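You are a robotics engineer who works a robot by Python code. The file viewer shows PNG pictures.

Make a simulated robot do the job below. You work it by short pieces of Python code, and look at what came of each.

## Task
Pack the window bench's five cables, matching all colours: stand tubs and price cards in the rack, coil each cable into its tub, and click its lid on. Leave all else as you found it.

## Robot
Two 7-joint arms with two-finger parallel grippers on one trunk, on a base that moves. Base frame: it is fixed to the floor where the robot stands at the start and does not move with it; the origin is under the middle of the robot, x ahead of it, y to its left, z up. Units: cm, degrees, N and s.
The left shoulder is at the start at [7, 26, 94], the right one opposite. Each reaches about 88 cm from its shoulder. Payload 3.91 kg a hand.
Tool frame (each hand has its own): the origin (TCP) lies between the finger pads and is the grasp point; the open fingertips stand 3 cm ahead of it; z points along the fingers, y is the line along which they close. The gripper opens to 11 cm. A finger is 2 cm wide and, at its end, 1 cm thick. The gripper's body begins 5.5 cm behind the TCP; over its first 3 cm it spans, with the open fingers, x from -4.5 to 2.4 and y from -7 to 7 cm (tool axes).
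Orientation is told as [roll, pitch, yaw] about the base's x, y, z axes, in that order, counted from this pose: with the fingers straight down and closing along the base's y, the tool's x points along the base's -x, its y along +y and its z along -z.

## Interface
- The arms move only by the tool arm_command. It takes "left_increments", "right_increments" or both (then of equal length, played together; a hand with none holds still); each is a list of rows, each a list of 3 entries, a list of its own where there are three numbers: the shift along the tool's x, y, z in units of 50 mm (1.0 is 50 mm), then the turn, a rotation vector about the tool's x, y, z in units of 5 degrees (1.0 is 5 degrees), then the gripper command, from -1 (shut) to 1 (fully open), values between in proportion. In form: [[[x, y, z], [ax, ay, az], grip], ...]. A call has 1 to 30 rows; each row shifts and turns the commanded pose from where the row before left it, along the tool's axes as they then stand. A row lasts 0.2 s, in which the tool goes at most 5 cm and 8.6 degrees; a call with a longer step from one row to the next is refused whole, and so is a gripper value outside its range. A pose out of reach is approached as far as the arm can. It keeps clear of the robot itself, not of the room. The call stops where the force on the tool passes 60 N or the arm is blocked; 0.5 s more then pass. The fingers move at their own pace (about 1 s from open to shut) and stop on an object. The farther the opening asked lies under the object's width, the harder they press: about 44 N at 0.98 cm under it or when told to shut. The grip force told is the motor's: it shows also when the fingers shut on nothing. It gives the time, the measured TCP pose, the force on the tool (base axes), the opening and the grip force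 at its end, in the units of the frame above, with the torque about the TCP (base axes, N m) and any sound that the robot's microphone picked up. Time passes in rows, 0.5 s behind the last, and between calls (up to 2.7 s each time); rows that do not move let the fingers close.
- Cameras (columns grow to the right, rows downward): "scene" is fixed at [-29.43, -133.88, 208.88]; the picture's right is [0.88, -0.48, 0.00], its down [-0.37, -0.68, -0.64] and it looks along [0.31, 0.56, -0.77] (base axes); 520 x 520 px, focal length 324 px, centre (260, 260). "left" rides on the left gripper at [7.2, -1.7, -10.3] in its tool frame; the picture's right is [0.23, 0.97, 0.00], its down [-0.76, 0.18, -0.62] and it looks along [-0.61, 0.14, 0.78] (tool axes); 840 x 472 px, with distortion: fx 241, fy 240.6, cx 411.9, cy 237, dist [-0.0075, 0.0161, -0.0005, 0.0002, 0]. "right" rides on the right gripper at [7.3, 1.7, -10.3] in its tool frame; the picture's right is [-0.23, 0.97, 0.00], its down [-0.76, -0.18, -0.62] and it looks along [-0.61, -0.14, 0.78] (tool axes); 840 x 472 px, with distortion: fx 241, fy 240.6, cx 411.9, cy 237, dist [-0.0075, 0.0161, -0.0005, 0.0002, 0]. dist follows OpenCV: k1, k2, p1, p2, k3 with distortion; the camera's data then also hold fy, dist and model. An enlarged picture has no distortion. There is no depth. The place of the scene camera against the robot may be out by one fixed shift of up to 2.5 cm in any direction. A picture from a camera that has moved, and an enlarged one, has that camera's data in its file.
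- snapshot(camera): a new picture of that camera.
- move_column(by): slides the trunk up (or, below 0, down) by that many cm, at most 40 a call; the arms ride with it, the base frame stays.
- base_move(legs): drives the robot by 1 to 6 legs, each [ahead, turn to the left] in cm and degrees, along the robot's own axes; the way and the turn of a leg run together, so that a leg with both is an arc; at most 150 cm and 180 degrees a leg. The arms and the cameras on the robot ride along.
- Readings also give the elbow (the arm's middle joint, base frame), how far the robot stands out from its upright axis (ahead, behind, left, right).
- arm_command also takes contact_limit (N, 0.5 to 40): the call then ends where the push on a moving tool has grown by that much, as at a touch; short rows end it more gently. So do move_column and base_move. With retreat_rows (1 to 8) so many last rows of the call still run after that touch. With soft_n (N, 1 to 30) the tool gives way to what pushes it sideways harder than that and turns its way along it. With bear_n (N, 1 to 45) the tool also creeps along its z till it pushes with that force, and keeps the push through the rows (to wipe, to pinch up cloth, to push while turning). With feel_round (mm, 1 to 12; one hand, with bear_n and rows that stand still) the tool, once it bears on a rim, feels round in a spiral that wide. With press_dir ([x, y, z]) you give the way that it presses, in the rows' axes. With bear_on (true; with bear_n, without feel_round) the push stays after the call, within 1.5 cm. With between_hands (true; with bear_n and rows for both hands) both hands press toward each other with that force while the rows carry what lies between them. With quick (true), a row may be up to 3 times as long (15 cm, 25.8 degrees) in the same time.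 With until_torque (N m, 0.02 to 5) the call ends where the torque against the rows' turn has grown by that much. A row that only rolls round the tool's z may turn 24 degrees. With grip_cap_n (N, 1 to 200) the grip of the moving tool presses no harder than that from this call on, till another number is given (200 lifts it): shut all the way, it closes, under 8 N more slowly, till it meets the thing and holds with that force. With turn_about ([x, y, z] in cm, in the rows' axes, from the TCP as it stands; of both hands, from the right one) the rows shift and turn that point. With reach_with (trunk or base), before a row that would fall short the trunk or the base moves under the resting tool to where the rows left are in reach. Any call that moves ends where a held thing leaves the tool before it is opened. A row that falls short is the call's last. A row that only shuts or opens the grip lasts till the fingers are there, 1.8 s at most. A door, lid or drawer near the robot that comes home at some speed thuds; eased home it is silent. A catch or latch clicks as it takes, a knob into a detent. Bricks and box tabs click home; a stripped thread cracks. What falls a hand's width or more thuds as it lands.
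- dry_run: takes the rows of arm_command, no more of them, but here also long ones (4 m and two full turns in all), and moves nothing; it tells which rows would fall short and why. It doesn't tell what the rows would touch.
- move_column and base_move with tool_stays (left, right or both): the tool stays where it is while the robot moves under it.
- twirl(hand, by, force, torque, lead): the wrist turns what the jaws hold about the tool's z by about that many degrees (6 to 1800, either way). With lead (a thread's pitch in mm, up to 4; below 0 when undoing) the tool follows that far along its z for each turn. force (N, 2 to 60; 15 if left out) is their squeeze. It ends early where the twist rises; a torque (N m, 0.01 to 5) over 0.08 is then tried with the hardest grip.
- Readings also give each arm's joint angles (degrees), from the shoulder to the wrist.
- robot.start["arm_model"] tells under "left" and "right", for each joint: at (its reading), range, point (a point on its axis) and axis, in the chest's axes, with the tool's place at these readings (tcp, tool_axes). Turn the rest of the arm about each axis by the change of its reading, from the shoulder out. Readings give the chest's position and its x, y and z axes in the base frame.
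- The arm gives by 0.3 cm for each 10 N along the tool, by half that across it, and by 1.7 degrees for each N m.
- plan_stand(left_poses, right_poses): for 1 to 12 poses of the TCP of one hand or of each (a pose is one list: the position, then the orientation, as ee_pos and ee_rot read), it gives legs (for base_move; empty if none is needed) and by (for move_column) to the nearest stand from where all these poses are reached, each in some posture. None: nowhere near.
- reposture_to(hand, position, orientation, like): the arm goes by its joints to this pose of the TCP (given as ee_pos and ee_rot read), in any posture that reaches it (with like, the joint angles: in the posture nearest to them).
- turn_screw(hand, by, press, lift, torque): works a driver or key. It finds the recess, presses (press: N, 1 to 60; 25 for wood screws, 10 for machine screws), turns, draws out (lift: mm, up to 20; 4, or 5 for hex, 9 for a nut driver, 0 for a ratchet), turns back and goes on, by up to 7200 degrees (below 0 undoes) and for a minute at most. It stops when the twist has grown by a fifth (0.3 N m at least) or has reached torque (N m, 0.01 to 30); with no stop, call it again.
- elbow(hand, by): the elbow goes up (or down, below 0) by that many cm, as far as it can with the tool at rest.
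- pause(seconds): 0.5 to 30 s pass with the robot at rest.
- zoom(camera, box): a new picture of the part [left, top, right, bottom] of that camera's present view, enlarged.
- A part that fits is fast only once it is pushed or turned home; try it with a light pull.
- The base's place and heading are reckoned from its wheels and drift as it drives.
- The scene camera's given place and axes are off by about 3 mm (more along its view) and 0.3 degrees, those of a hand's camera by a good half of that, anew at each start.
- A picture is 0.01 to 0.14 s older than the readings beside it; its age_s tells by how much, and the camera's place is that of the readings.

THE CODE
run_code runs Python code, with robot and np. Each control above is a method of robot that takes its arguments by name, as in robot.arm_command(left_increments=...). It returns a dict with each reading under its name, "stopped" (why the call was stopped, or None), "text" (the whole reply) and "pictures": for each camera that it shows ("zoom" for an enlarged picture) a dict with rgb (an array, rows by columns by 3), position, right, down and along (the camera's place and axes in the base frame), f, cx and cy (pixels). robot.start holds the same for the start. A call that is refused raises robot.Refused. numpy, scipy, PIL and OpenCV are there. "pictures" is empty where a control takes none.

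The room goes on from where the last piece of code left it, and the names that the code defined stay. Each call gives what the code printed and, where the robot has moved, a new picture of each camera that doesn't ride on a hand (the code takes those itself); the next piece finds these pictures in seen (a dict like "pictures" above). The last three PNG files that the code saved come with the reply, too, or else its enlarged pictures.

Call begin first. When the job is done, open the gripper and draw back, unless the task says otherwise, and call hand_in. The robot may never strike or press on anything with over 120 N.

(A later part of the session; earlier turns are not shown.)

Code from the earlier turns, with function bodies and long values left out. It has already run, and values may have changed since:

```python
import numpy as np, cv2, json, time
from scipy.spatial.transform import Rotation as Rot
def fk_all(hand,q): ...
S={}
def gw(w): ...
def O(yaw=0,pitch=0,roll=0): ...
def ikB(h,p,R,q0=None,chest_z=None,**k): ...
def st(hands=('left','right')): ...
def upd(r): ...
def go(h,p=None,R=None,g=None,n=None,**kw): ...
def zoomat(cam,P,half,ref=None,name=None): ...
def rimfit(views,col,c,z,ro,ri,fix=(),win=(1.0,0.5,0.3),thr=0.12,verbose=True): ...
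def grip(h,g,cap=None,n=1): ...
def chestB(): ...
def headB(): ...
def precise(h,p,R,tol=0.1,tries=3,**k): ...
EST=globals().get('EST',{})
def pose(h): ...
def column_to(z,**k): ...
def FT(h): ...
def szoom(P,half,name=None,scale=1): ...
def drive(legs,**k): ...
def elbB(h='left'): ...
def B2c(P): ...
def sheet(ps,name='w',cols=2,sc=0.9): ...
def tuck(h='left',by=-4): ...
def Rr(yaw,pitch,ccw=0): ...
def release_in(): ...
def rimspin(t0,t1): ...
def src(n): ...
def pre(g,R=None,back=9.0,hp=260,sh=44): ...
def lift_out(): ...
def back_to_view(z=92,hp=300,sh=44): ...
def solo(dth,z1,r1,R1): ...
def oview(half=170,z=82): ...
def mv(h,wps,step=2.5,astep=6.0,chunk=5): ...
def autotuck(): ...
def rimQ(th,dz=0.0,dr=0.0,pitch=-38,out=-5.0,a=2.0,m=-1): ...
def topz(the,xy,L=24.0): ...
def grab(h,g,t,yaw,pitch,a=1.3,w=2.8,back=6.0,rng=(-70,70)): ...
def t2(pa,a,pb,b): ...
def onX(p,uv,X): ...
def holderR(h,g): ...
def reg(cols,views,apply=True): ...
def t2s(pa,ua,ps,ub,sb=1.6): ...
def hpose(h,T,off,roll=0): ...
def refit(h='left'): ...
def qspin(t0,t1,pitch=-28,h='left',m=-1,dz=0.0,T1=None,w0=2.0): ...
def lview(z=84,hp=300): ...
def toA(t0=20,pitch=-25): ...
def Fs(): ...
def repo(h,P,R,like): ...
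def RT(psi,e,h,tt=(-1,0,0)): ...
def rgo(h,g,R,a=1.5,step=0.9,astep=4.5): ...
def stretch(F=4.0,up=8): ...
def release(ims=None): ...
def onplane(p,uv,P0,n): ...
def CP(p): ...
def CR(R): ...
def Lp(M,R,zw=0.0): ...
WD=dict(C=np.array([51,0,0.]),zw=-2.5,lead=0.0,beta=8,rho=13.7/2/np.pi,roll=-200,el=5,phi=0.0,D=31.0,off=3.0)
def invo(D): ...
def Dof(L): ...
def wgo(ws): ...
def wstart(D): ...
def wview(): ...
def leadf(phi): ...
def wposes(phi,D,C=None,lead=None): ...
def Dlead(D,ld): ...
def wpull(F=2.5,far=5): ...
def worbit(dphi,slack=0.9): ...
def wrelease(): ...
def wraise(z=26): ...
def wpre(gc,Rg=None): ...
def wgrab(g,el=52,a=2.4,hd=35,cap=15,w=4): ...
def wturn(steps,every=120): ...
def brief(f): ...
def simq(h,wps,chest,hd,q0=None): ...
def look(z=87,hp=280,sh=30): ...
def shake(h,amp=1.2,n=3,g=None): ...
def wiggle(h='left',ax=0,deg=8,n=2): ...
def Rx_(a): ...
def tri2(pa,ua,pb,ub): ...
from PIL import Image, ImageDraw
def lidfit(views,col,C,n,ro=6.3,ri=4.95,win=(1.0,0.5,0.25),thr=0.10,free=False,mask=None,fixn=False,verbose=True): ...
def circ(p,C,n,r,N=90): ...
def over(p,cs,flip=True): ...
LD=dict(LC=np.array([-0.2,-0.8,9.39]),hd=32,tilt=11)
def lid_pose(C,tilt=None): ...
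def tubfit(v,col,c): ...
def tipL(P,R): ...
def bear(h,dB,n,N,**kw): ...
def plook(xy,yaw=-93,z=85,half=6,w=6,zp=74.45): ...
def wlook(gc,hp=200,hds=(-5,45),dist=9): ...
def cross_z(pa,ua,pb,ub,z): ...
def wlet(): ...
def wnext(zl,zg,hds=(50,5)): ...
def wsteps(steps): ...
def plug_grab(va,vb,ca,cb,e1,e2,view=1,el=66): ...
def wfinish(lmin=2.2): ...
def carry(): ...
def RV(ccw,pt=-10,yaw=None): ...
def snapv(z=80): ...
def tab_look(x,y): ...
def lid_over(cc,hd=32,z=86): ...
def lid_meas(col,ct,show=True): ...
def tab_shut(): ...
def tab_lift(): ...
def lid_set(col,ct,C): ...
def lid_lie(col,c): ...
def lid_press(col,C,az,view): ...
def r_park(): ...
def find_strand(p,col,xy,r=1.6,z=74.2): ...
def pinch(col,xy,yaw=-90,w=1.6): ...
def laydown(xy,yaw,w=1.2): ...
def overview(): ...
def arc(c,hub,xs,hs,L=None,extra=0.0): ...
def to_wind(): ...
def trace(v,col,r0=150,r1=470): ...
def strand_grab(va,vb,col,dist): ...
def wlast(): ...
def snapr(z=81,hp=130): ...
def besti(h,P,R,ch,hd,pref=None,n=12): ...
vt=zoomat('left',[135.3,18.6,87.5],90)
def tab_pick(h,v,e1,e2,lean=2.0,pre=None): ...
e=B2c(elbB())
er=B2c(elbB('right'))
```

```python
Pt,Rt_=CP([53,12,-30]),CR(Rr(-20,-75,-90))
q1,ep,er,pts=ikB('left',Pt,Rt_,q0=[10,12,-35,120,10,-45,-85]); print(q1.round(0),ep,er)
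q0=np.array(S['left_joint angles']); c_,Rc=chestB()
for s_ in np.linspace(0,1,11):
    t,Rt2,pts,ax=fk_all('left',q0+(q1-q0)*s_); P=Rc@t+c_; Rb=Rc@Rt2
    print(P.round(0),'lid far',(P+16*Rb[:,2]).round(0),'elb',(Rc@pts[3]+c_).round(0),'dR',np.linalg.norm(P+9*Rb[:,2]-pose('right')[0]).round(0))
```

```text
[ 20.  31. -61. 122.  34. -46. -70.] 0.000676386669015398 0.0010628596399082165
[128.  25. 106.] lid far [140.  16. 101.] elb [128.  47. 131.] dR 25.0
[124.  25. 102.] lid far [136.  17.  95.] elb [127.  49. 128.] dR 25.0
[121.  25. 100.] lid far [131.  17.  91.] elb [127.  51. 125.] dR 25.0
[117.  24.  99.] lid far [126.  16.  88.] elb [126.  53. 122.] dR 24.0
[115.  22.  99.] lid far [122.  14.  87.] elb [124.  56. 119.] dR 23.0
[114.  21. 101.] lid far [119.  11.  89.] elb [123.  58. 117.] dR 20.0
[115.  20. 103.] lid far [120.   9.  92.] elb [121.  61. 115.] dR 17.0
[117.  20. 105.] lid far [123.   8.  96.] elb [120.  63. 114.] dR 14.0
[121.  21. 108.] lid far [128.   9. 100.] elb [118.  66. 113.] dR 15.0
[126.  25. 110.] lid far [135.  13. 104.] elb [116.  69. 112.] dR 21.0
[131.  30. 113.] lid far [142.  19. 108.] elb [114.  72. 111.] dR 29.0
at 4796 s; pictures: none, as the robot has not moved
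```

```python
mv('right',[(CP([50,-32,-30]),CR(O(20,-55)))],step=2.5,astep=6,chunk=5)
drive([[0,5-headB()]])
repo('left',CP([53,12,-28]),CR(Rr(-20,-75,-90)),[10,15,-40,120,20,-45,-80])
mv('left',[(CP([52,6,-36]),CR(Rr(-14,-75,-90)))],step=2,astep=5,chunk=5)
e=B2c(elbB()); print(e,46+0.59*e[0]+0.81*e[1])
if 46+0.59*e[0]+0.81*e[1]>85: tuck('left',-6)
mv('right',[(CP([50,-20,-32]),CR(O(38,-55)))],step=2.5,astep=6,chunk=5)
st(); e=B2c(elbB()); er=B2c(elbB('right')); print(46+0.59*e[0]+0.81*e[1],85+0.81*er[0]-0.59*er[1])
```

```text
base B [77.99 40.56] heading 4.4 stopped None stands out [55.2, 28.4, 33.2, 60.4]
Traceback (most recent call last):
  File "code541", line 3, in <module>
    repo('left',CP([53,12,-28]),CR(Rr(-20,-75,-90)),[10,15,-40,120,20,-45,-80])
    ~~~~^^^^^^^^^^^^^^^^^^^^^^^^^^^^^^^^^^^^^^^^^^^^^^^^^^^^^^^^^^^^^^^^^^^^^^^
  File "code377", line 3, in repo
    r=upd(robot.reposture_to(hand=h,position=[float(x) for x in p],orientation=[float(x) for x in R2rpy(Rb_)],like=[float(x) for x in like])); warn(r); st(h); return r
          ~~~~~~~~~~~~~~~~~~^^^^^^^^^^^^^^^^^^^^^^^^^^^^^^^^^^^^^^^^^^^^^^^^^^^^^^^^^^^^^^^^^^^^^^^^^^^^^^^^^^^^^^^^^^^^^^^^^^^^^^^^^^^^^^^^
Refused: it found no way there; nothing moved
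at 4800 s; pictures: scene
```

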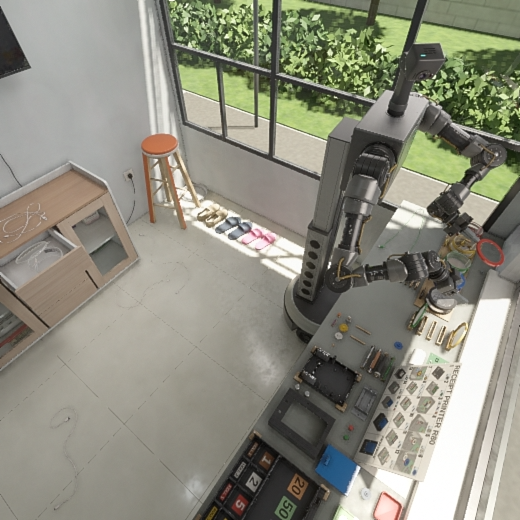

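```python
q0=np.array(S['left_joint angles']); q1=np.array([15,22,-50,121,26,-45,-78.]); c_,Rc=chestB()
for s_,up in ((0.3,8),(0.65,8),(1.0,0)):
    q=q0+(q1-q0)*s_; q[0]+=up
    t,Rt2,pts,ax=fk_all('left',q); P=Rc@t+c_; Rb=Rc@Rt2; print(P.round(0),(P+16*Rb[:,2]).round(0),(Rc@pts[3]+c_).round(0))
    repo('left',P,Rb,q)
mv('left',[(CP([52,6,-36]),CR(Rr(-14,-75,-90)))],step=2,astep=5,chunk=5)
e=B2c(elbB()); print(e,46+0.59*e[0]+0.81*e[1])
if 46+0.59*e[0]+0.81*e[1]>85: tuck('left',-6)
mv('right',[(CP([50,-20,-32]),CR(O(38,-55)))],step=2.5,astep=6,chunk=5)
st(); e=B2c(elbB()); er=B2c(elbB('right')); print(46+0.59*e[0]+0.81*e[1],85+0.81*er[0]-0.59*er[1])
```

```text
[125.  42. 105.] [138.  39.  96.] [116.  73. 126.]
left B [125.49  42.02 105.02] rpy [  54.1   -1.9 -103.2] F [ 0.1 -0.2  0. ] T [0.01 0.   0.01] w 0.1 gf 44.4 q [  65   10 -104  111  -44  -82   51] elb [117.  72. 125.]
t 4801.6 chest [ 77.79  40.57 142.46] stopped None {}
[126.  36. 112.] [136.  27. 104.] [109.  76. 116.]
left B [125.53  35.81 112.24] rpy [  58.6  -13.6 -120.4] F [0.1 0.5 0.2] T [ 0.01 -0.   -0.01] w 0.1 gf 44.2 q [ 44  16 -77 116 -10 -64 -12] elb [109.  76. 116.]
t 4804.5 chest [ 77.84  40.62 142.47] stopped None {}
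[131.  54. 114.] [146.  49. 111.] [ 93.  80. 108.]
left B [130.91  53.88 114.06] rpy [  77.5    1.3 -107.5] F [ 1.3 -0.6 -0.6] T [ 0.    0.02 -0.04] w 0.1 gf 44.1 q [ 30  30 -74 120  44 -47 -71] elb [100.  84. 113.]
t 4806.4 chest [ 77.85  40.62 142.51] stopped None {}
[ 21.17  34.96 -33.82] 86.80686348000002
  tuck left [ 96.3  77.3 108.8] -> [ 88.   71.4 105.3] [  5   9 -50 110  38 -34 -93]
left B [129.19  50.69 106.51] rpy [ 75.    0.4 -99.2] F [-0.4  0.7 -0.3] T [ 0.   -0.01  0.02] w 0.1 gf 44.4 q [  5   9 -50 110  38 -34 -92] elb [ 89.  71. 106.]
right B [129.35  24.36 110.59] rpy [ -0.2 -55.1  42.6] F [-0.1  0.4 -0.4] T [ 0.03 -0.05 -0.03] w 7.97 gf 0.0 q [ 14  35 -13 124 -61 -39  68] elb [100.  -5. 113.]
t 4810.7 chest [ 77.93  40.43 142.54] stopped None {}
77.73515421 126.72727872000002
at 4811 s; pictures: scene
```

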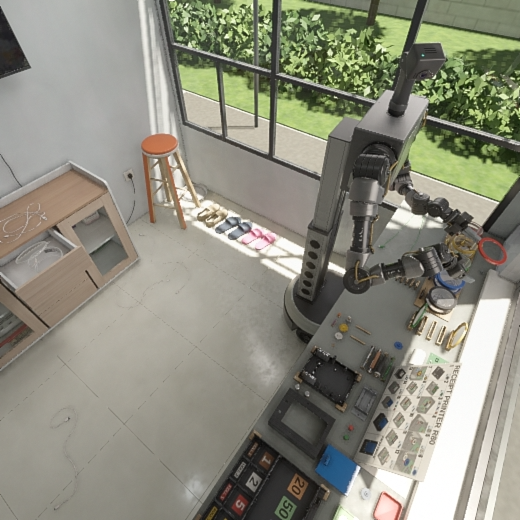

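```python
drive([[0,35.2-headB()],[9.0,0]])
column_to(135)
mv('right',[([131,73,101],O(84,-36),gw(8))],step=2.5,astep=6,chunk=5)
mv('left',[([120,82,101],Rr(22,-75,-90))],step=2,astep=5,chunk=5)
z=zoomat('right',[132.5,90,80],120)
par=rimfit([z],'red',[132.8,90.3],80.0,6.02,5.74,fix=('z','ro','ri')); ct=np.array([par['x'],par['y']])
LD.update(hd=25,LC=np.array([0,0.85,9.35]),h='left',cam='right',tilt=11)
def lid_pose(C,tilt=None):
    R=Rr(LD['hd'],-90+(LD['tilt'] if tilt is None else tilt),90 if LD['h']=='right' else -90); return np.array(C)-R@LD['LC'],R
def lid_over(cc,z):
    hd=LD['hd']; d=np.array([np.cos(np.radians(hd)),np.sin(np.radians(hd)),0]); LD['d']=d
    mv(LD['h'],[lid_pose(np.r_[cc,z]+0.45*d)],step=2,astep=6,chunk=5)
def lid_meas(col,ct):
    h=LD['h']; pR,RR=pose(h); C0=pR+RR@LD['LC']
    vl=zoomat(LD['cam'],np.r_[ct,(C0[2]+80)/2],130)
    C,n,ro,ri=lidfit([vl],col,C0,RR[:,1]*np.sign(RR[2,1]),ri=5.05,win=(0.6,0.3,0.2))
    print('  in tool',(RR.T@(C-pR)).round(2),(RR.T@n).round(3),'rel',C[:2]-ct)
    sheet([over(vl,[(C,n,ro,'yellow'),(C,n,ri,'cyan'),(np.r_[ct,80],[0,0,1],6.02,'lime')]),zoomat(h,np.r_[ct,81],150)],sc=1.0)
    return C,n
Image.fromarray(over(z,[(np.r_[ct,80],[0,0,1],6.02,'lime')])['rgb'][::-1,::-1]).save('a.png')
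lid_over(ct,90); lid_over(ct,84.0)
C,n=lid_meas('red',ct); st()
```

```text
base B [85.38 45.88] heading 34.4 stopped None stands out [55.4, 28.4, 37.1, 54.8]
  tuck right [134.2  30.4 110. ] -> [132.   31.7 107.5] [ 37  21 -34 112 -82 -47  88]
  tuck right [134.3  37.6 111.2] -> [134.3  37.6 111.2] [ 47  16 -47 104 -83 -46  93]
  tuck right [133.9  37.1 111. ] -> [133.9  37.1 111. ] [ 47  16 -47 104 -83 -46  93]
red {'x': 132.56, 'y': 90.46, 'z': 80.0, 'ro': 6.02, 'ri': 5.74} n [89] med 0.043
  tuck right [133.9  37.1 111. ] -> [133.9  37.1 111. ] [ 47  16 -47 104 -83 -46  93]
  tuck right [133.9  37.1 111. ] -> [133.9  37.1 111. ] [ 47  16 -47 104 -83 -46  93]
  tuck right [133.9  37.1 111. ] -> [133.9  37.1 111. ] [ 47  16 -47 104 -83 -46  93]
red C [133.21  90.2   83.87] n [0.17 0.08 0.98] tilt 11.1 ro 6.30 ri 5.05 N [128] med 0.014
  in tool [-0.46  0.74  9.35] [0. 1. 0.] rel [ 0.65 -0.25]
left B [124.57  86.67  84.93] rpy [ 79.    0.1 -65. ] F [0.1 0.5 0.1] T [ 0.01 -0.    0.04] w 0.1 gf 44.1 q [  6  10 -46  79  33  -6 -73] elb [80. 77. 98.]
right B [131.04  72.97 100.94] rpy [ -0.4 -35.6  84.1] F [ 0.4 -0.   0.8] T [0.01 0.02 0.03] w 7.97 gf 0.1 q [ 47  16 -47 104 -83 -46  93] elb [135.  36. 111.]
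t 4826.5 chest [ 85.38  45.74 134.97] stopped None {}
at 4827 s; pictures: scene, a.png, w.png
```

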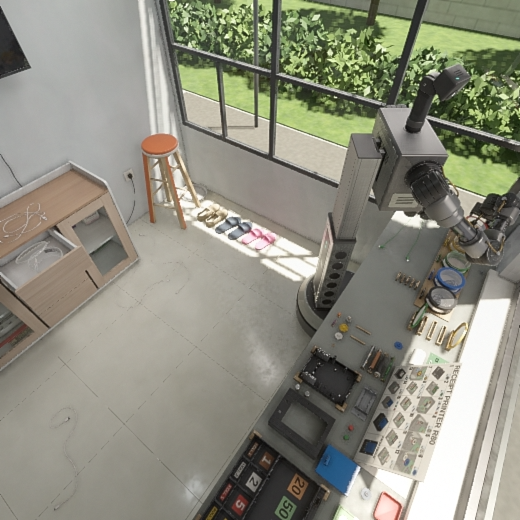

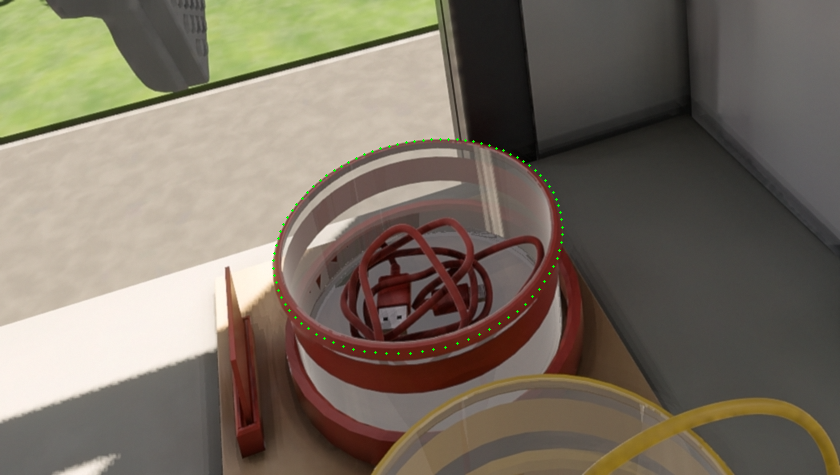

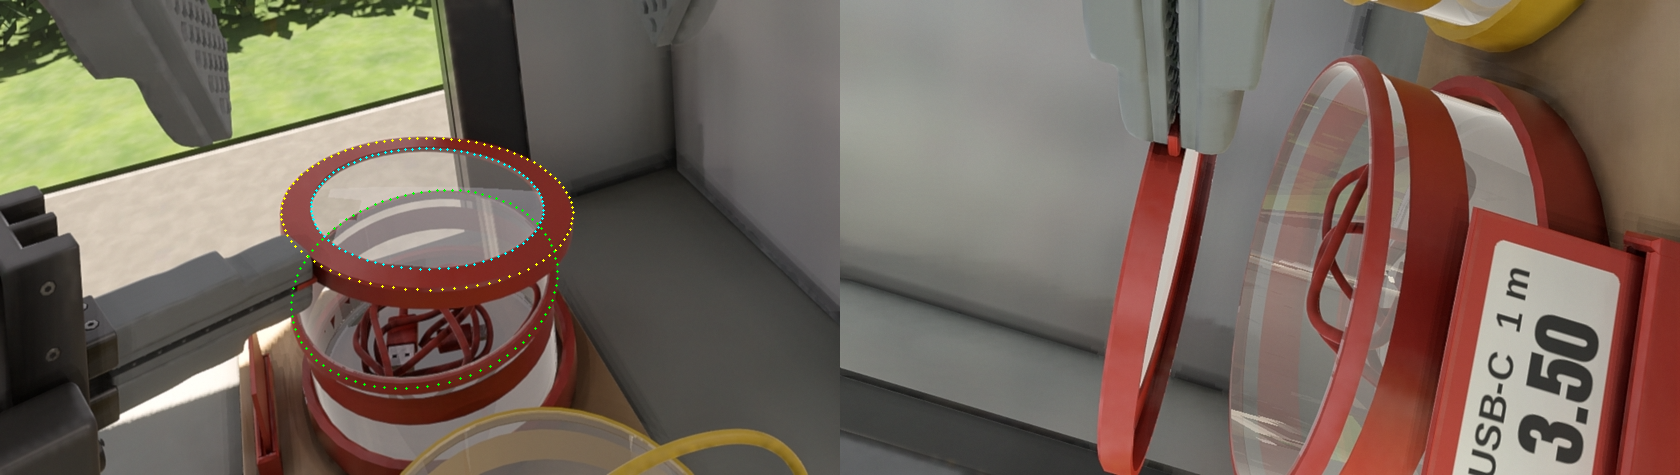

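```python
def lid_set(col,ct,shift,z0=82.85):
    h=LD['h']; d=LD['d']; pR,RR=pose(h)
    upd(robot.pause(seconds=1)); F0,T0=FT(h)
    P1=pR+np.r_[shift,0]; P1[2]=z0
    precise(h,P1,RR,tol=0.06); ax=np.cross([0,0,1],d)
    for dz in (0.15,0.35,0.55,0.75,0.9):
        go(h,P1-[0,0,dz],RR,step=0.2,quiet=True); upd(robot.pause(seconds=0.6)); F,T=FT(h); tq=-(T-T0)@ax; print(dz,(F-F0).round(1),round(tq,3),pose(h)[0])
        if tq>0.08: break
    p1=pose(h)[0]
    for k in (0.2,0.4,0.55,0.7,0.85):
        go(h,p1-k*d,RR,step=0.1,quiet=True); upd(robot.pause(seconds=0.6)); F,T=FT(h); print(k,(F-F0).round(1),(T-T0).round(3))
        if (F-F0)@d>1.7: break
    go(h,pose(h)[0]+0.05*d,RR,quiet=True)
    for w in (0.7,1.4,2.1,2.8,3.6,4.4): grip(h,gw(w),n=1)
    return lid_lie(col,ct-0.2*d[:2])
def lid_lie(col,c):
    vl=zoomat(LD['cam'],np.r_[c,80],120)
    C,n,ro,ri=lidfit([vl],col,np.r_[c,80.9],[0,0,1],ri=5.05,win=(0.8,0.5,0.25))
    print('high side azimuth',np.degrees(np.arctan2(-n[1],-n[0])).round(0))
    sheet([over(vl,[(C,n,ro,'yellow'),(C,n,ri,'cyan')]),zoomat(LD['h'],np.r_[c,80],120)],sc=1.0)
    return C,n
C,n=lid_set('red',ct,[-0.05,0.27])
```

```text
0.15 [-1.  -0.4 -0.4] -0.05 [124.52  86.96  82.68]
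0.35 [ 0.2 -1.  -0.3] 0.02 [124.54  86.96  82.5 ]
0.55 [-0.7 -1.2  0.3] 0.104 [124.55  86.96  82.29]
0.2 [ 0.1 -0.5 -0.2] [ 0.06 -0.08  0.06]
0.4 [ 0.5 -0.6  0.3] [ 0.06 -0.11 -0.04]
0.55 [0.4 0.  0.4] [ 0.08 -0.1   0.04]
0.7 [ 3.1 -0.4  0.9] [ 0.03 -0.18 -0.07]
red C [132.51  90.17  80.52] n [-0.01  0.01  1.  ] tilt 0.6 ro 6.30 ri 5.05 N [123] med 0.011
high side azimuth -55.0
at 4841 s; pictures: scene, w.png
```

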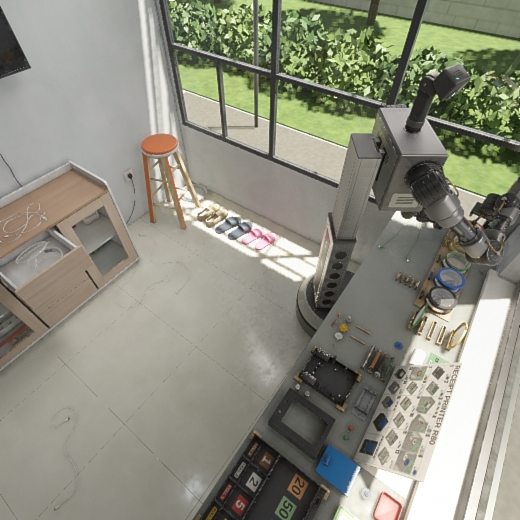

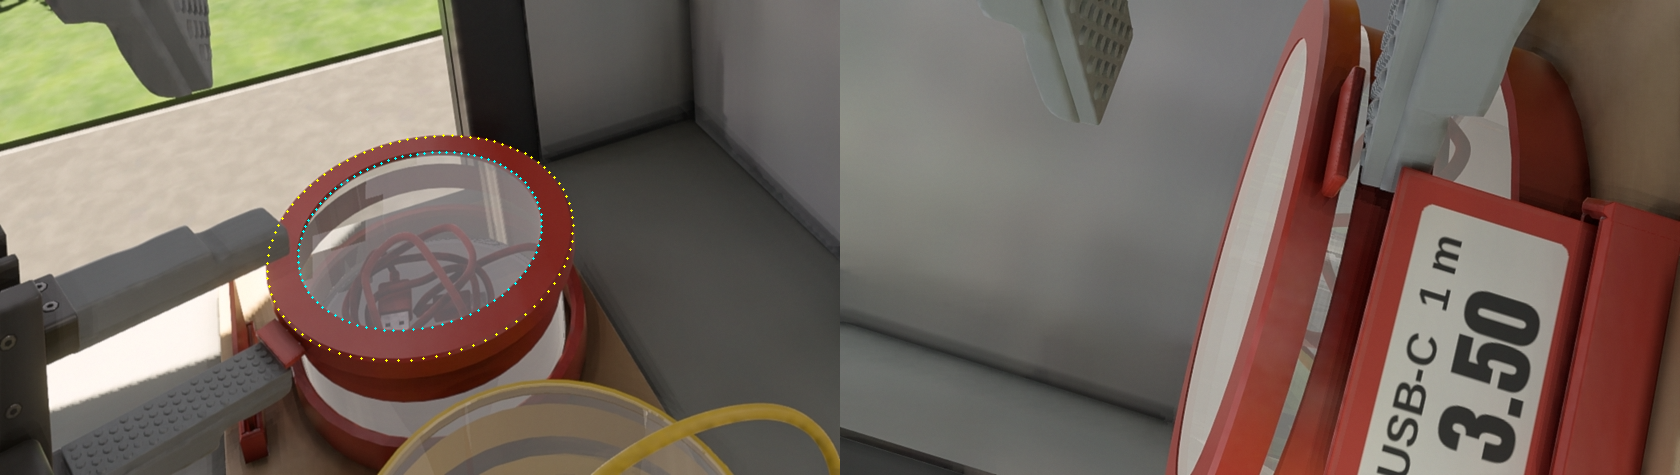

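```python
d=LD['d']; pL,RL=pose('left')
mv('left',[(pL-2.5*d,RL),(pL-4.5*d+[0,0,2],RL),(pL-4*d+[0,0,10],RL)],step=1.2)
grip('left',-1,cap=20,n=1)
c=C[:2]+[-0.05,0.3]
RLp=RV(-182,-14,18)
mv('left',[([126,87.5,94],RV(-130,-60,20)),([130,89.5,92],RV(-175,-30,18)),(tipL(np.r_[c,82.2],RLp),RLp)],step=2,astep=5,chunk=4)
def press_here(h,c,Rp,az=None):
    r=go(h,tipL(np.r_[c,80.2],Rp),Rp,step=0.15,contact_limit=2.0,quiet=True,check=False); EST.pop(h,None); sn='snap' in r['text']; print('touch',(pose(h)[0]+3*Rp[:,2]).round(2),sn)
    if az is not None:
        u=np.array([np.cos(np.radians(az)),np.sin(np.radians(az)),0])
        for dv,n_,N in [(0*u,5,4),(0.3*u,6,4),(0.3*u,6,4),(0.2*u,6,5)]:
            r=bear(h,dv,n_,N)
            if 'snap' in r['text']: sn=True; break
        r=bear(h,-0.12*u,4,5); sn|='snap' in r['text']
    r=bear(h,[0,0,0],6,6); sn|='snap' in r['text']
    r=bear(h,[0,0,0],8,15); sn|='snap' in r['text']
    p,R=pose(h); go(h,p+[0,0,3],R,step=1,quiet=True); print('SNAPPED' if sn else 'NO SNAP'); return sn
press_here('left',c,RLp)
mv('left',[([130,89,92],RV(-175,-30,18))],step=2,astep=5,chunk=4)
C,n=lid_lie('red',c); st()
```

```text
tuck right [133.9  37.1 111. ] -> [133.9  37.1 111. ] [ 47  16 -47 104 -83 -46  93]
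  tuck right [134.1  37.3 111.3] -> [134.1  37.3 111.3] [ 47  16 -47 104 -83 -46  93]
  tuck right [134.1  37.3 111.3] -> [134.1  37.3 111.3] [ 47  16 -47 104 -83 -46  93]
  tuck right [134.1  37.3 111.3] -> [134.1  37.3 111.3] [ 47  16 -47 104 -83 -46  93]
  tuck right [134.1  37.3 111.3] -> [134.1  37.3 111.3] [ 47  16 -47 104 -83 -46  93]
  tuck right [133.9  37.4 111.2] -> [134.   37.3 111.5] [ 47  16 -47 104 -83 -46  93]
  tuck right [134.   37.3 111.5] -> [134.   37.3 111.5] [ 47  16 -47 104 -83 -46  93]
  tuck right [134.   37.3 111.5] -> [134.   37.3 111.5] [ 47  16 -47 104 -83 -46  93]
  tuck right [134.   37.3 111.5] -> [134.   37.3 111.5] [ 47  16 -47 104 -83 -46  93]
  tuck right [134.   37.3 111.5] -> [134.   37.3 111.5] [ 47  16 -47 104 -83 -46  93]
touch [132.49  90.39  80.56] False
   >> heard: snap
tip [132.45  90.23  80.53] F [-0.8 -1.7  6.4] None ['heard: snap']
tip [132.51  90.25  80.51] F [-1.1  0.1 14. ] None []
SNAPPED
  tuck right [134.1  37.6 111.2] -> [134.1  37.6 111.2] [ 47  16 -47 104 -83 -46  93]
red C [132.49  90.13  80.57] n [-0.01  0.01  1.  ] tilt 0.6 ro 6.30 ri 5.05 N [129] med 0.009
high side azimuth -57.0
left B [129.91  89.    91.92] rpy [   2.9   30.  -156.2] F [-0.   0.8 -0.5] T [-0.01  0.    0.  ] w 0.0 gf 33.9 q [  26    2  -18   86  -42  -76 -130] elb [ 93.  82. 102.]
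right B [130.9   73.03 100.95] rpy [ -0.3 -35.5  84.2] F [0.7 0.1 0.4] T [ 0.03 -0.01 -0.03] w 7.97 gf 0.0 q [ 47  16 -47 104 -83 -46  93] elb [135.  37. 111.]
t 4872.5 chest [ 85.42  45.84 135.  ] stopped None {}
at 4873 s; pictures: scene, w.png
```

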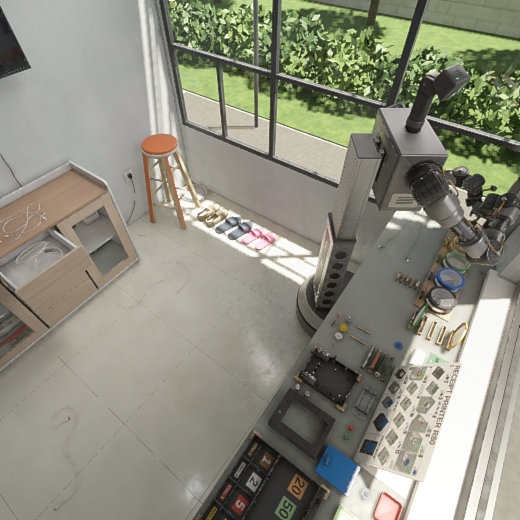

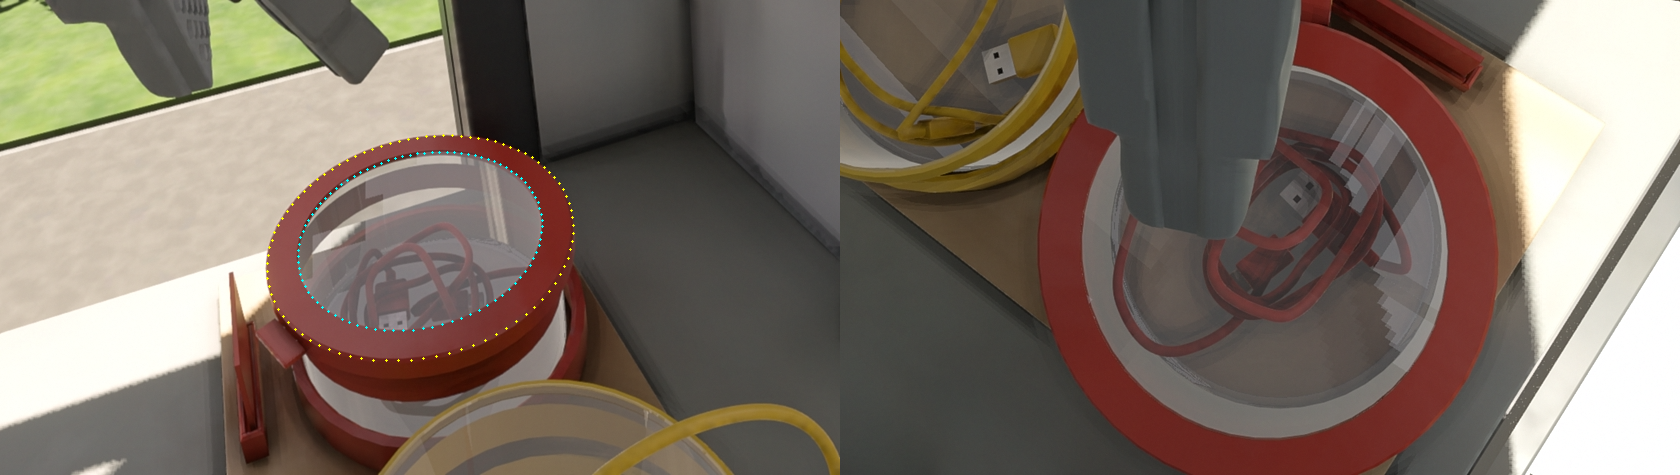

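```python
print(st() if 'st' in globals() else None)
for n in ['snapv','snapr','tipL','bear','RV','plug_pick','plook','pinch']:
    try:
        print('---',n); print(src(n) or '')
    except Exception as e: print(n,e)
```

```text
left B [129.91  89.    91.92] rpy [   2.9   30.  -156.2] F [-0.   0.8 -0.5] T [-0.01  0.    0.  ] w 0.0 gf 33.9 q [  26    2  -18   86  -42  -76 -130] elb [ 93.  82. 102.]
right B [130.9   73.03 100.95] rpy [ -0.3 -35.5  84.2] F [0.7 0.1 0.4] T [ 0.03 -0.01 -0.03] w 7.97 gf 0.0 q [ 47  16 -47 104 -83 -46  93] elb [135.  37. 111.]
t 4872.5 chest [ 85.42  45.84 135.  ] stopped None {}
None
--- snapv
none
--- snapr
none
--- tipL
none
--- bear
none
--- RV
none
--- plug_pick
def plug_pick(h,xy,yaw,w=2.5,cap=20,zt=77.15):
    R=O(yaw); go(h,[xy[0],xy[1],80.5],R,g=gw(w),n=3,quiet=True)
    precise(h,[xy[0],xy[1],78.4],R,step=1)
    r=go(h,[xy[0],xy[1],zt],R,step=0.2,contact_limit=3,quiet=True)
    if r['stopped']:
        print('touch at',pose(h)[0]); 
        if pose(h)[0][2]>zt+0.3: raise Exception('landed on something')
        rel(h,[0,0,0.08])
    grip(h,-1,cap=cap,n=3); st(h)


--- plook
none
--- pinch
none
at 4873 s; pictures: none, as the robot has not moved
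```

```python
import inspect
names=[k for k,v in globals().items() if callable(v) and getattr(v,'__module__',None)==globals().get('__name__') and not k.startswith('_')]
out=[]
for k in names:
    try: out.append(k+str(inspect.signature(globals()[k])))
    except Exception as e: pass
print('; '.join(out)[:7500])
```

```text
ray(p, u, v); onz(p, u, v, z); rpy2R(rpy); R2rpy(R); Rz(a); Ry(a); Rx(a); unit(v); toB(p); fk_all(hand, q); ik(hand, p, R, q0, qref=None, w=0.02); margin(hand, q); allsols(h, p, R, n=16, seed=0); snap(cam, name=None, scale=1); upd(r); brief(f); chestT(); fkw(h, q); goq(h, q1, n=1); pose(h); mkrows(p0, R0_, wps, step=2.5, astep=6.0); send(h, rows, **kw); gw(w); goto(h, p=None, R=None, g=None, step=2.5, astep=6.0, n=None, **kw); snapu(cam, name, scale=1); tri(obs); camB(p); O(yaw=0, pitch=0, roll=0); chestB(); ikB(h, p, R, q0=None, chest_z=None, **k); st(hands=('left', 'right')); shot(cam, name=None, scale=1); show(p, name, scale=1, flip=True); proj(p, P); zoomat(cam, P, half, ref=None, name=None); ortho(p, xr, yr, z, ppc=20, name=None, grid=5, marks=None); column_to(z, **k); dry(h, rows); path(h, wps, step=2.5, astep=6.0, check=True, quiet=False, **kw); go(h, p=None, R=None, g=None, n=None, **kw); reach(h, wps); cscore(rgb, col); sample(p, sc, P); rimfit(views, col, c, z, ro, ri, fix=(), win=(1.0, 0.5, 0.3), thr=0.12, verbose=True); circ(p, C, n, r, N=90); grip(h, g, cap=None, n=1); settle(h, p, R, tol=0.08); frame_n(n); circ3(C, n, r, k=90); fit3(views, col, C, n, ro, ri, win=(1.0, 0.6, 0.3), thr=0.12, mask=None, freer=False, verbose=True, near=True); overlay(p, sets, name, scale=1.5, flip=True, uvs=None); unshow(p, pts, scale=1.0, flip=True); fitman(obs, C, n); chk(h, wps); Rr(yaw, pitch, ccw=0); setloc(); ptB(p); headB(); relocate(meas, true); tubR(h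, phi, tilt=3.5); tubP(xy, phi, z, r=5.85); tub_pick(h, c, xy, phi=180, zl=87.3); tub_inhand(h, c, phi, name='z1'); tub_put(h, xy, zb, phi=180); rect(x, y, z, lx, ly, k=12); precise(h, p, R, tol=0.1, tries=3, **k); card_pick(c); card_hover(c, off, dx=0.15, dy=-0.05); card_look(c, off, bias=-0.2); rel(h, d, n=1, **k); mpose(h); card_release(); card_in(c, off, dx=0, dy=0, tries=14); FT(h); camS(p); szoom(P, half, name=None, scale=1); rs_(x); drive(legs, **k); reloc_tubs(cols, h='left', z=90, true=None, x=124); track(h, wps, q0=None, chest_z=None, ds=4, verbose=True); plug_pick(h, xy, yaw, w=2.5, cap=20, zt=77.15); sview(); adj(z, x); gp(P, R); grasp_pt(h='left'); watch(c, zc=82, half=60, shalf=28, name='w', dy=0); wtri(w, a, b); coilR(z, yaw=8); spiral(dth, dz, r1=None, step=0.8, c1=None, chunk=6); fkB(h, q); q_for_point(h, P, qref, ahead=2.6, wts=None); toq(h, q); warn(r); f(p, P); elbB(h='left'); safe(h, wps, step=2.0, astep=4.0, chunk=4, emax=None, verbose=False, check=True, **kw); selfmotion(h, p, R, q0, sign=-1, n=200, dq=2.0); shoulderB(h='left'); planarR(P, j6=-55, pmax=-90, h='left'); hang_pose(P, k=0.097); tile(c, zc=83, half=60, shalf=27); strip(ts, name='w'); look_q(h, target, want, q0, ang=20, wpos=0.08); holder_q(Pc, j2=4, j6=-52, j5=0.0); c2B(Pc); B2c(P); holder_pose(g); line(a, b, ds=4); stand(x, y, hd, **k); fp(g, R, a=1.8); rshot(name=None, P=None, half=200); reloc_rot(meas, true); gpt(); both(wl, wr, gr, chunk=6, emax=88.5, step=4.5); pol(c, r, th, z); stroke(dth, z1, r1=3.0, dzl=None, top=None, R1=None); tubview(name=None, half=260, dz=0); sheet(ps, name='w', cols=2, sc=0.9); fgrip_pt(); rise(z, d=(0, 0), w=4.0); regrip(); top_to(T, step=1.0); circle_top(dth, dz, r1=None, step=0.9); tv(half=150, z=82); tuck(h='left', by=-4); cur_top(); strand_pts(p, col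, thr=0.55); line_tri(obs, z); sv(half=30, z=84); sheet2(ps, name='w', cols=4, size=400); two_views(z, guess, half=200, back=9.0, side=2.6); take(views, pa, pb, z, a=1.0); dense(pts, n=200); curve_tri(pa, ua, pb, ub, n=14); take_at(g, R=None, a=1.0, via=None); carry(); ssheet(ss, name='b'); rim_pose(c, th, dz=0.0, pitch=-40, out=-5.0, r=5.84, a=2.1, cw=True); spin_take(th); spin_to(th, da=5.0); spin_free(); strand(pr, a, ps, b, n=12, sb=1.6); let_go(w=8); view(z=92, hp=260, sh=40, dz=0); spin(n, last=67); spin_out(); tri2(pa, ua, pb, ub); holderR(h, g); hpose(h, T, off, roll=0); fine(h, wps, step=2.0, astep=4.0); duo(w, chunk=4, verbose=False); rp(T, R); HT(); HS(); MS(); top_pose(T); Rs(dyaw=0, pitch=-55, ccw=0); sshot(name=None, P=None, half=200); sz(half=24, z=82); sync_top(); let_go2(); autotuck(); wR(th, lean=15); thg(); arc(c, hub, xs, hs, L=None, extra=0.0); padmarks(pz, name='a'); rimP(th, dz=0.0, r=5.84, out=-5.0, a=2.0); lpath(wps, step=3.0, astep=7.0, chunk=6); release_in(); rimspin(t0, t1); src(n); pre(g, R=None, back=9.0, hp=260, sh=44); lift_out(); back_to_view(z=92, hp=300, sh=44); solo(dth, z1, r1, R1); oview(half=170, z=82); mv(h, wps, step=2.5, astep=6.0, chunk=5); rimQ(th, dz=0.0, dr=0.0, pitch=-38, out=-5.0, a=2.0, m=-1); topz(the, xy, L=24.0); qspin(t0, t1, pitch=-28, h='left', m=-1, dz=0.0, T1=None, w0=2.0); grab(h, g, t, yaw, pitch, a=1.3, w=2.8, back=6.0, rng=(-70, 70)); t2(pa, a, pb, b); onX(p, uv, X); reg(cols, views, apply=True); t2s(pa, ua, ps, ub, sb=1.6); refit(h='left'); lview(z=84, hp=300); toA(t0=20, pitch=-25); Fs(); repo(h, P, R, like); RT(psi, e, h, tt=(-1, 0, 0)); rgo(h, g, R, a=1.5, step=0.9, astep=4.5); stretch(F=4.0, up=8); release(ims=None); onplane(p, uv, P0, n); CP(p); CR(R); Lp(M, R, zw=0.0); wposes(phi, D, C=None, lead=None);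 invo(D); Dof(L); wgo(ws); wstart(D); wpull(F=2.5, far=5); worbit(dphi, slack=0.9); wview(); leadf(phi); Dlead(D, ld); wrelease(); wraise(z=26); wpre(gc, Rg=None); wgrab(g, el=52, a=2.4, hd=35, cap=15, w=4); wturn(steps, every=120); simq(h, wps, chest, hd, q0=None); look(z=87, hp=280, sh=30); snapv(z=80); shake(h, amp=1.2, n=3, g=None); RV(ccw, pt=-10, yaw=None); wiggle(h='left', ax=0, deg=8, n=2); Rx_(a); lidfit(views, col, C, n, ro=6.3, ri=4.95, win=(1.0, 0.5, 0.25), thr=0.1, free=False, mask=None, fixn=False, verbose=True); over(p, cs, flip=True); lid_pose(C, tilt=None); tubfit(v, col, c); tipL(P, R); bear(h, dB, n, N, **kw); plook(xy, yaw=-93, z=85, half=6, w=6, zp=74.45); wlook(gc, hp=200, hds=(-5, 45), dist=9); cross_z(pa, ua, pb, ub, z); wlet(); wnext(zl, zg, hds=(50, 5)); wsteps(steps); plug_grab(va, vb, ca, cb, e1, e2, view=1, el=66); wfinish(lmin=2.2); tab_look(x, y); tab_pick(h, v, e1, e2, lean=2.0, pre=None); lid_over(cc, z); lid_meas(col, ct); tab_shut(); tab_lift(); lid_set(col, ct, shift, z0=82.85); lid_lie(col, c); lid_press(col, C, az, view); r_park(); find_strand(p, col, xy, r=1.6, z=74.2); pinch(col, xy, yaw=-90, w=1.6); laydown(xy, yaw, w=1.2); overview(); to_wind(); trace(v, col, r0=150, r1=470); strand_grab(va, vb, col, dist); wlast(); snapr(z=81, hp=130); besti(h, P, R, ch, hd, pref=None, n=12); press_here(h, c, Rp, az=None)
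at 4873 s; pictures: none, as the robot has not moved
```

```python
import dis
def tryshow(n):
    try:
        s=src(n)
        return s
    except Exception as e: return str(e)
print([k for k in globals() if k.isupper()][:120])
for n in ['to_wind','strand_grab','wstart','wpull','wturn','wsteps','wfinish','wlet','wnext','plug_grab','wlast','carry']:
    print('--',n); brief(globals()[n])
```

```text
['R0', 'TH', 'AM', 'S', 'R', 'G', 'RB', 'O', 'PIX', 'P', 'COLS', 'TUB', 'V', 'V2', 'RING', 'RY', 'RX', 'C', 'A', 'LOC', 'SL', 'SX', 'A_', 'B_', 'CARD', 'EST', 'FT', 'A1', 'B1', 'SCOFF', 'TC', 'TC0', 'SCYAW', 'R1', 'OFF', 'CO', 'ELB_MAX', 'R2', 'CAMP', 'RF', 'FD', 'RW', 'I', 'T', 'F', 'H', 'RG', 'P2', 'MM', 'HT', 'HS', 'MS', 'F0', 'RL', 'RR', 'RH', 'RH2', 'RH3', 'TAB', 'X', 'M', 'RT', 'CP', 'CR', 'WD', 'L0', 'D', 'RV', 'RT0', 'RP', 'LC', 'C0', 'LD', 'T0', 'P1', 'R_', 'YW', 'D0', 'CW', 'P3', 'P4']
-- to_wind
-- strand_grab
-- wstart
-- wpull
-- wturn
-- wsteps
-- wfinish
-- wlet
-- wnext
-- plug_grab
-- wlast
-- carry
at 4873 s; pictures: none, as the robot has not moved
```

```python
print(brief(to_wind))
print(src('to_wind'))
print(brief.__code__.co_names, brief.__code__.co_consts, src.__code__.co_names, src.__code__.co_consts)
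```

```text
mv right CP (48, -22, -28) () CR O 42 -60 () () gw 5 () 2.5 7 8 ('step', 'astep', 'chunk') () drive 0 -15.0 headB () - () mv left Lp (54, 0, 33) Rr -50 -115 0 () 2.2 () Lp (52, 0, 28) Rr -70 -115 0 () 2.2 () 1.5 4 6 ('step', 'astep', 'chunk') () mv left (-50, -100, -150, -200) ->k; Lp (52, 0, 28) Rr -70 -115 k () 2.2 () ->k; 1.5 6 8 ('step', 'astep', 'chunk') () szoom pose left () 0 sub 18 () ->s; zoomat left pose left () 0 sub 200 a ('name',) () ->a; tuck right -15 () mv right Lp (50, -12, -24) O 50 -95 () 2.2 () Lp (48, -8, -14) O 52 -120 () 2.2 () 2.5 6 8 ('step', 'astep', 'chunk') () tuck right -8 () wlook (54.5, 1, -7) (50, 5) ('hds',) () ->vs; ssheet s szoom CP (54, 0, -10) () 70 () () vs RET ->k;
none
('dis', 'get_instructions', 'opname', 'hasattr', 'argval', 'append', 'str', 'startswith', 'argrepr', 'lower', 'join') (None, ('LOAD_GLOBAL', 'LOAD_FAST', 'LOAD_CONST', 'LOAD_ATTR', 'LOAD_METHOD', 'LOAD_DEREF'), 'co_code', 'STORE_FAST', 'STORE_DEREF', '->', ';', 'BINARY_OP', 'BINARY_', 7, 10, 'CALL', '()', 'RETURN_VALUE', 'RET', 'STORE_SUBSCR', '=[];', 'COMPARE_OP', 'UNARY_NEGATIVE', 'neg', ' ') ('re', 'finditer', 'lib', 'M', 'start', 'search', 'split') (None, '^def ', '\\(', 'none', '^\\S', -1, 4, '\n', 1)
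at 4873 s; pictures: none, as the robot has not moved
```

```python
for n in ['strand_grab','wstart','wpull','wturn','wsteps','worbit','wposes','wfinish','wlet','wnext','plug_grab','wlast','carry']:
    print('--',n,':',brief(globals()[n]))
print(WD)
```

```text
-- strand_grab : trace () trace () ->('ub', 'ua'); pose left () ->('pl', 'RL'); pl WD zw sub RL None None 2 sub * + 2 sub dist - ->z; (2, 1, 0, -1) ->k; cross_z + () ->pts; ->k; print pts () wgrab pts 2 sub 55 1.9 20 20 ('el', 'a', 'hd', 'cap') () 0.15 S right_gripper_width sub < 0.4 < RET RET ->k;
-- wstart : wposes WD phi sub D () ->('l', 'r'); ->u; fine left l 2.0 5 () ->fl; fine right r 2.0 5 () ->fr; duo ('left', 'right') () D WD D =[];
-- wpull : pose left () ->('pl', 'RL'); pose right () ->('p', 'R'); unit p WD off sub R None None 2 sub * + pl WD zw sub RL None None 2 sub * + - () ->u; go right u * + R 0.35 True F False ('step', 'quiet', 'contact_limit', 'check') () ->rr; EST pop right None () pose left () ->('pl', 'RL'); pose right () ->('pr_', 'RR'); np linalg norm pr_ WD off sub RR None None 2 sub * + pl WD zw sub RL None None 2 sub * + - () ->D; print phi %4d  D %.2f -> %.2f  len %.2f  F %.1f WD phi sub WD D sub D invo D () np linalg norm FT right () 0 sub () % rr stopped sub  NO TENSION S right_gripper_width sub S left_gripper_width sub () D WD D =[]; bool rr stopped sub () RET
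-- wturn : ->ss; ->ims; steps ->d; worbit d () wpull () ->ok; WD phi sub every % 0 bool(==) ok wview () ->('s', 'a'); ss append s () ims append a () ok ssheet ss -3 None sli () sheet ims -3 None sli zoomat right pose right () 0 sub 260 () + () szoom CP WD C sub (0, 0, 10) - () 80 c 1.3 ()
-- wsteps : steps ->d_; worbit d_ () wpull ()
-- worbit : invo WD D sub () ->L0; int np ceil max np radians dphi () WD D sub * 2 / 2.4 / dphi 12 / () () () ->n; ->ws; np linspace 0 1 n 1 + () 1 None sli ->s; max Dof L0 WD rho sub np radians * () * - slack min 1 3 s * () * - () WD get Dmin 4.4 () () ->D; WD phi sub * + ->ph; leadf ph () ->ld; min ld 0.6 D * () ->('ld', 'ws'); append wposes ph Dlead () ld ('lead',) () () wgo ws () WD phi sub dphi += =[]; WD D =[];
-- wposes : np sin np radians phi () () ->s; np clip D 14 - 18 / 0 1.2 () ->('k', 'lead'); leadf phi () lead ->ld; _wposes WD C sub np array 3.0 s * k * 0.4 ld * -8 abs s () * k * s 0 bool(>) 1 0.6 * () + ld () RET
-- wfinish : invo WD D sub () ->L; min 60 np degrees - WD rho sub / () () ->dphi; dphi 12 bool(<) worbit dphi () wpull ()
-- wlet : grip right gw 1.0 () 2 ('n',) () pose right () ->('p', 'R'); pose left () ->('pl', 'RL'); p 3 R None None 2 sub * + pl - ->o; unit RL None None 2 sub @ RL None None 2 sub * - () ->o; mv right p 3.5 R None None 2 sub * - R p 9 R None None 2 sub * - 2 o * + R gw 4 () 1.2 10 ('step', 'chunk') ()
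-- wnext : zoomat left pose left () 0 sub 200 () ->a; szoom pose left () 0 sub 18 () ->s; mv right Lp (50, -14, -12) O 62 -105 () 2.2 () 2.5 6 8 ('step', 'astep', 'chunk') () wraise zl () mv right Lp 48 -8 zg 4 - O 52 -125 () 2.2 () 2.5 6 8 ('step', 'astep', 'chunk') () wlook 54.5 1 zg hds ('hds',) () ->vs; ssheet s szoom CP 54 0 zg () 60 () () Image fromarray a rgb sub None None -1 None None -1 sub () save a.png () vs RET
-- plug_grab : tri2 () ->('g', 'gap'); view sub ->v; onplane g (0, 0, 1.5) - (0, 0, 1) () ->A_; onplane g (0, 0, 1.5) - (0, 0, 1) () ->B_; np degrees np arctan2 - 1 None -1 sub () () headB () - ->wd; wd 90 + 180 % 90 - ->hd; hd -25 bool(<) hd 90 += ->hd; float np clip hd -15 65 () () ->hd; print g round gap 2 () width dir round wd () hd hd () Rz hd headB () + () np array (1.0, 0, 0) () @ ->u; CR O hd -90 el - () () ->R; mv right g 8 u * - 2 R None None 2 sub * - R 2.5 6 8 ('step', 'astep', 'chunk') () wgrab 1.3 hd 25 ('el', 'a', 'hd', 'cap') () g RET
-- wlast : WD update 1440 -0.5 3.5 -2.0 ('phi', 'lead', 'over', 'zw') () pose left () ->('pl', 'RL'); pose right () ->('p', 'R'); np linalg norm p 3 R None None 2 sub * + pl - WD zw sub RL None None 2 sub * - () ->D; wstart D 1.0 - () wpull () ->ok; ok wfinish () ->ok; wview () ->('s', 'a'); print WD phi sub 360 % () ok wlet () upd robot pause 1 ('seconds',) () () wview () ->('s2', 'a2'); ssheet () sheet a2 zoomat right pose left () 0 sub 200 () ()
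-- carry : mv right CP (52, -16, -18) () CR O 58 -85 () () CP (48, -20, -28) () CR O 40 -52 () () gw 8 () 3 7 8 ('step', 'astep', 'chunk') () mv left CP (52, 0, -12) () CR Rr -55 -98 -190 () () CP (52, 0, -26) () CR Rr -42 -95 -180 () () 2 4 6 ('step', 'astep', 'chunk') () column_to 134 () print elbow chest B2c elbB () () ()
{'C': array([51.,  0.,  0.]), 'zw': -2.0, 'lead': -0.5, 'beta': 4, 'rho': 2.435070629305999, 'roll': -200, 'el': 5, 'phi': np.float64(1829.7313861716889), 'D': np.float64(5.009586705583718), 'off': 3.0, 'over': 3.5}
at 4873 s; pictures: none, as the robot has not moved
```

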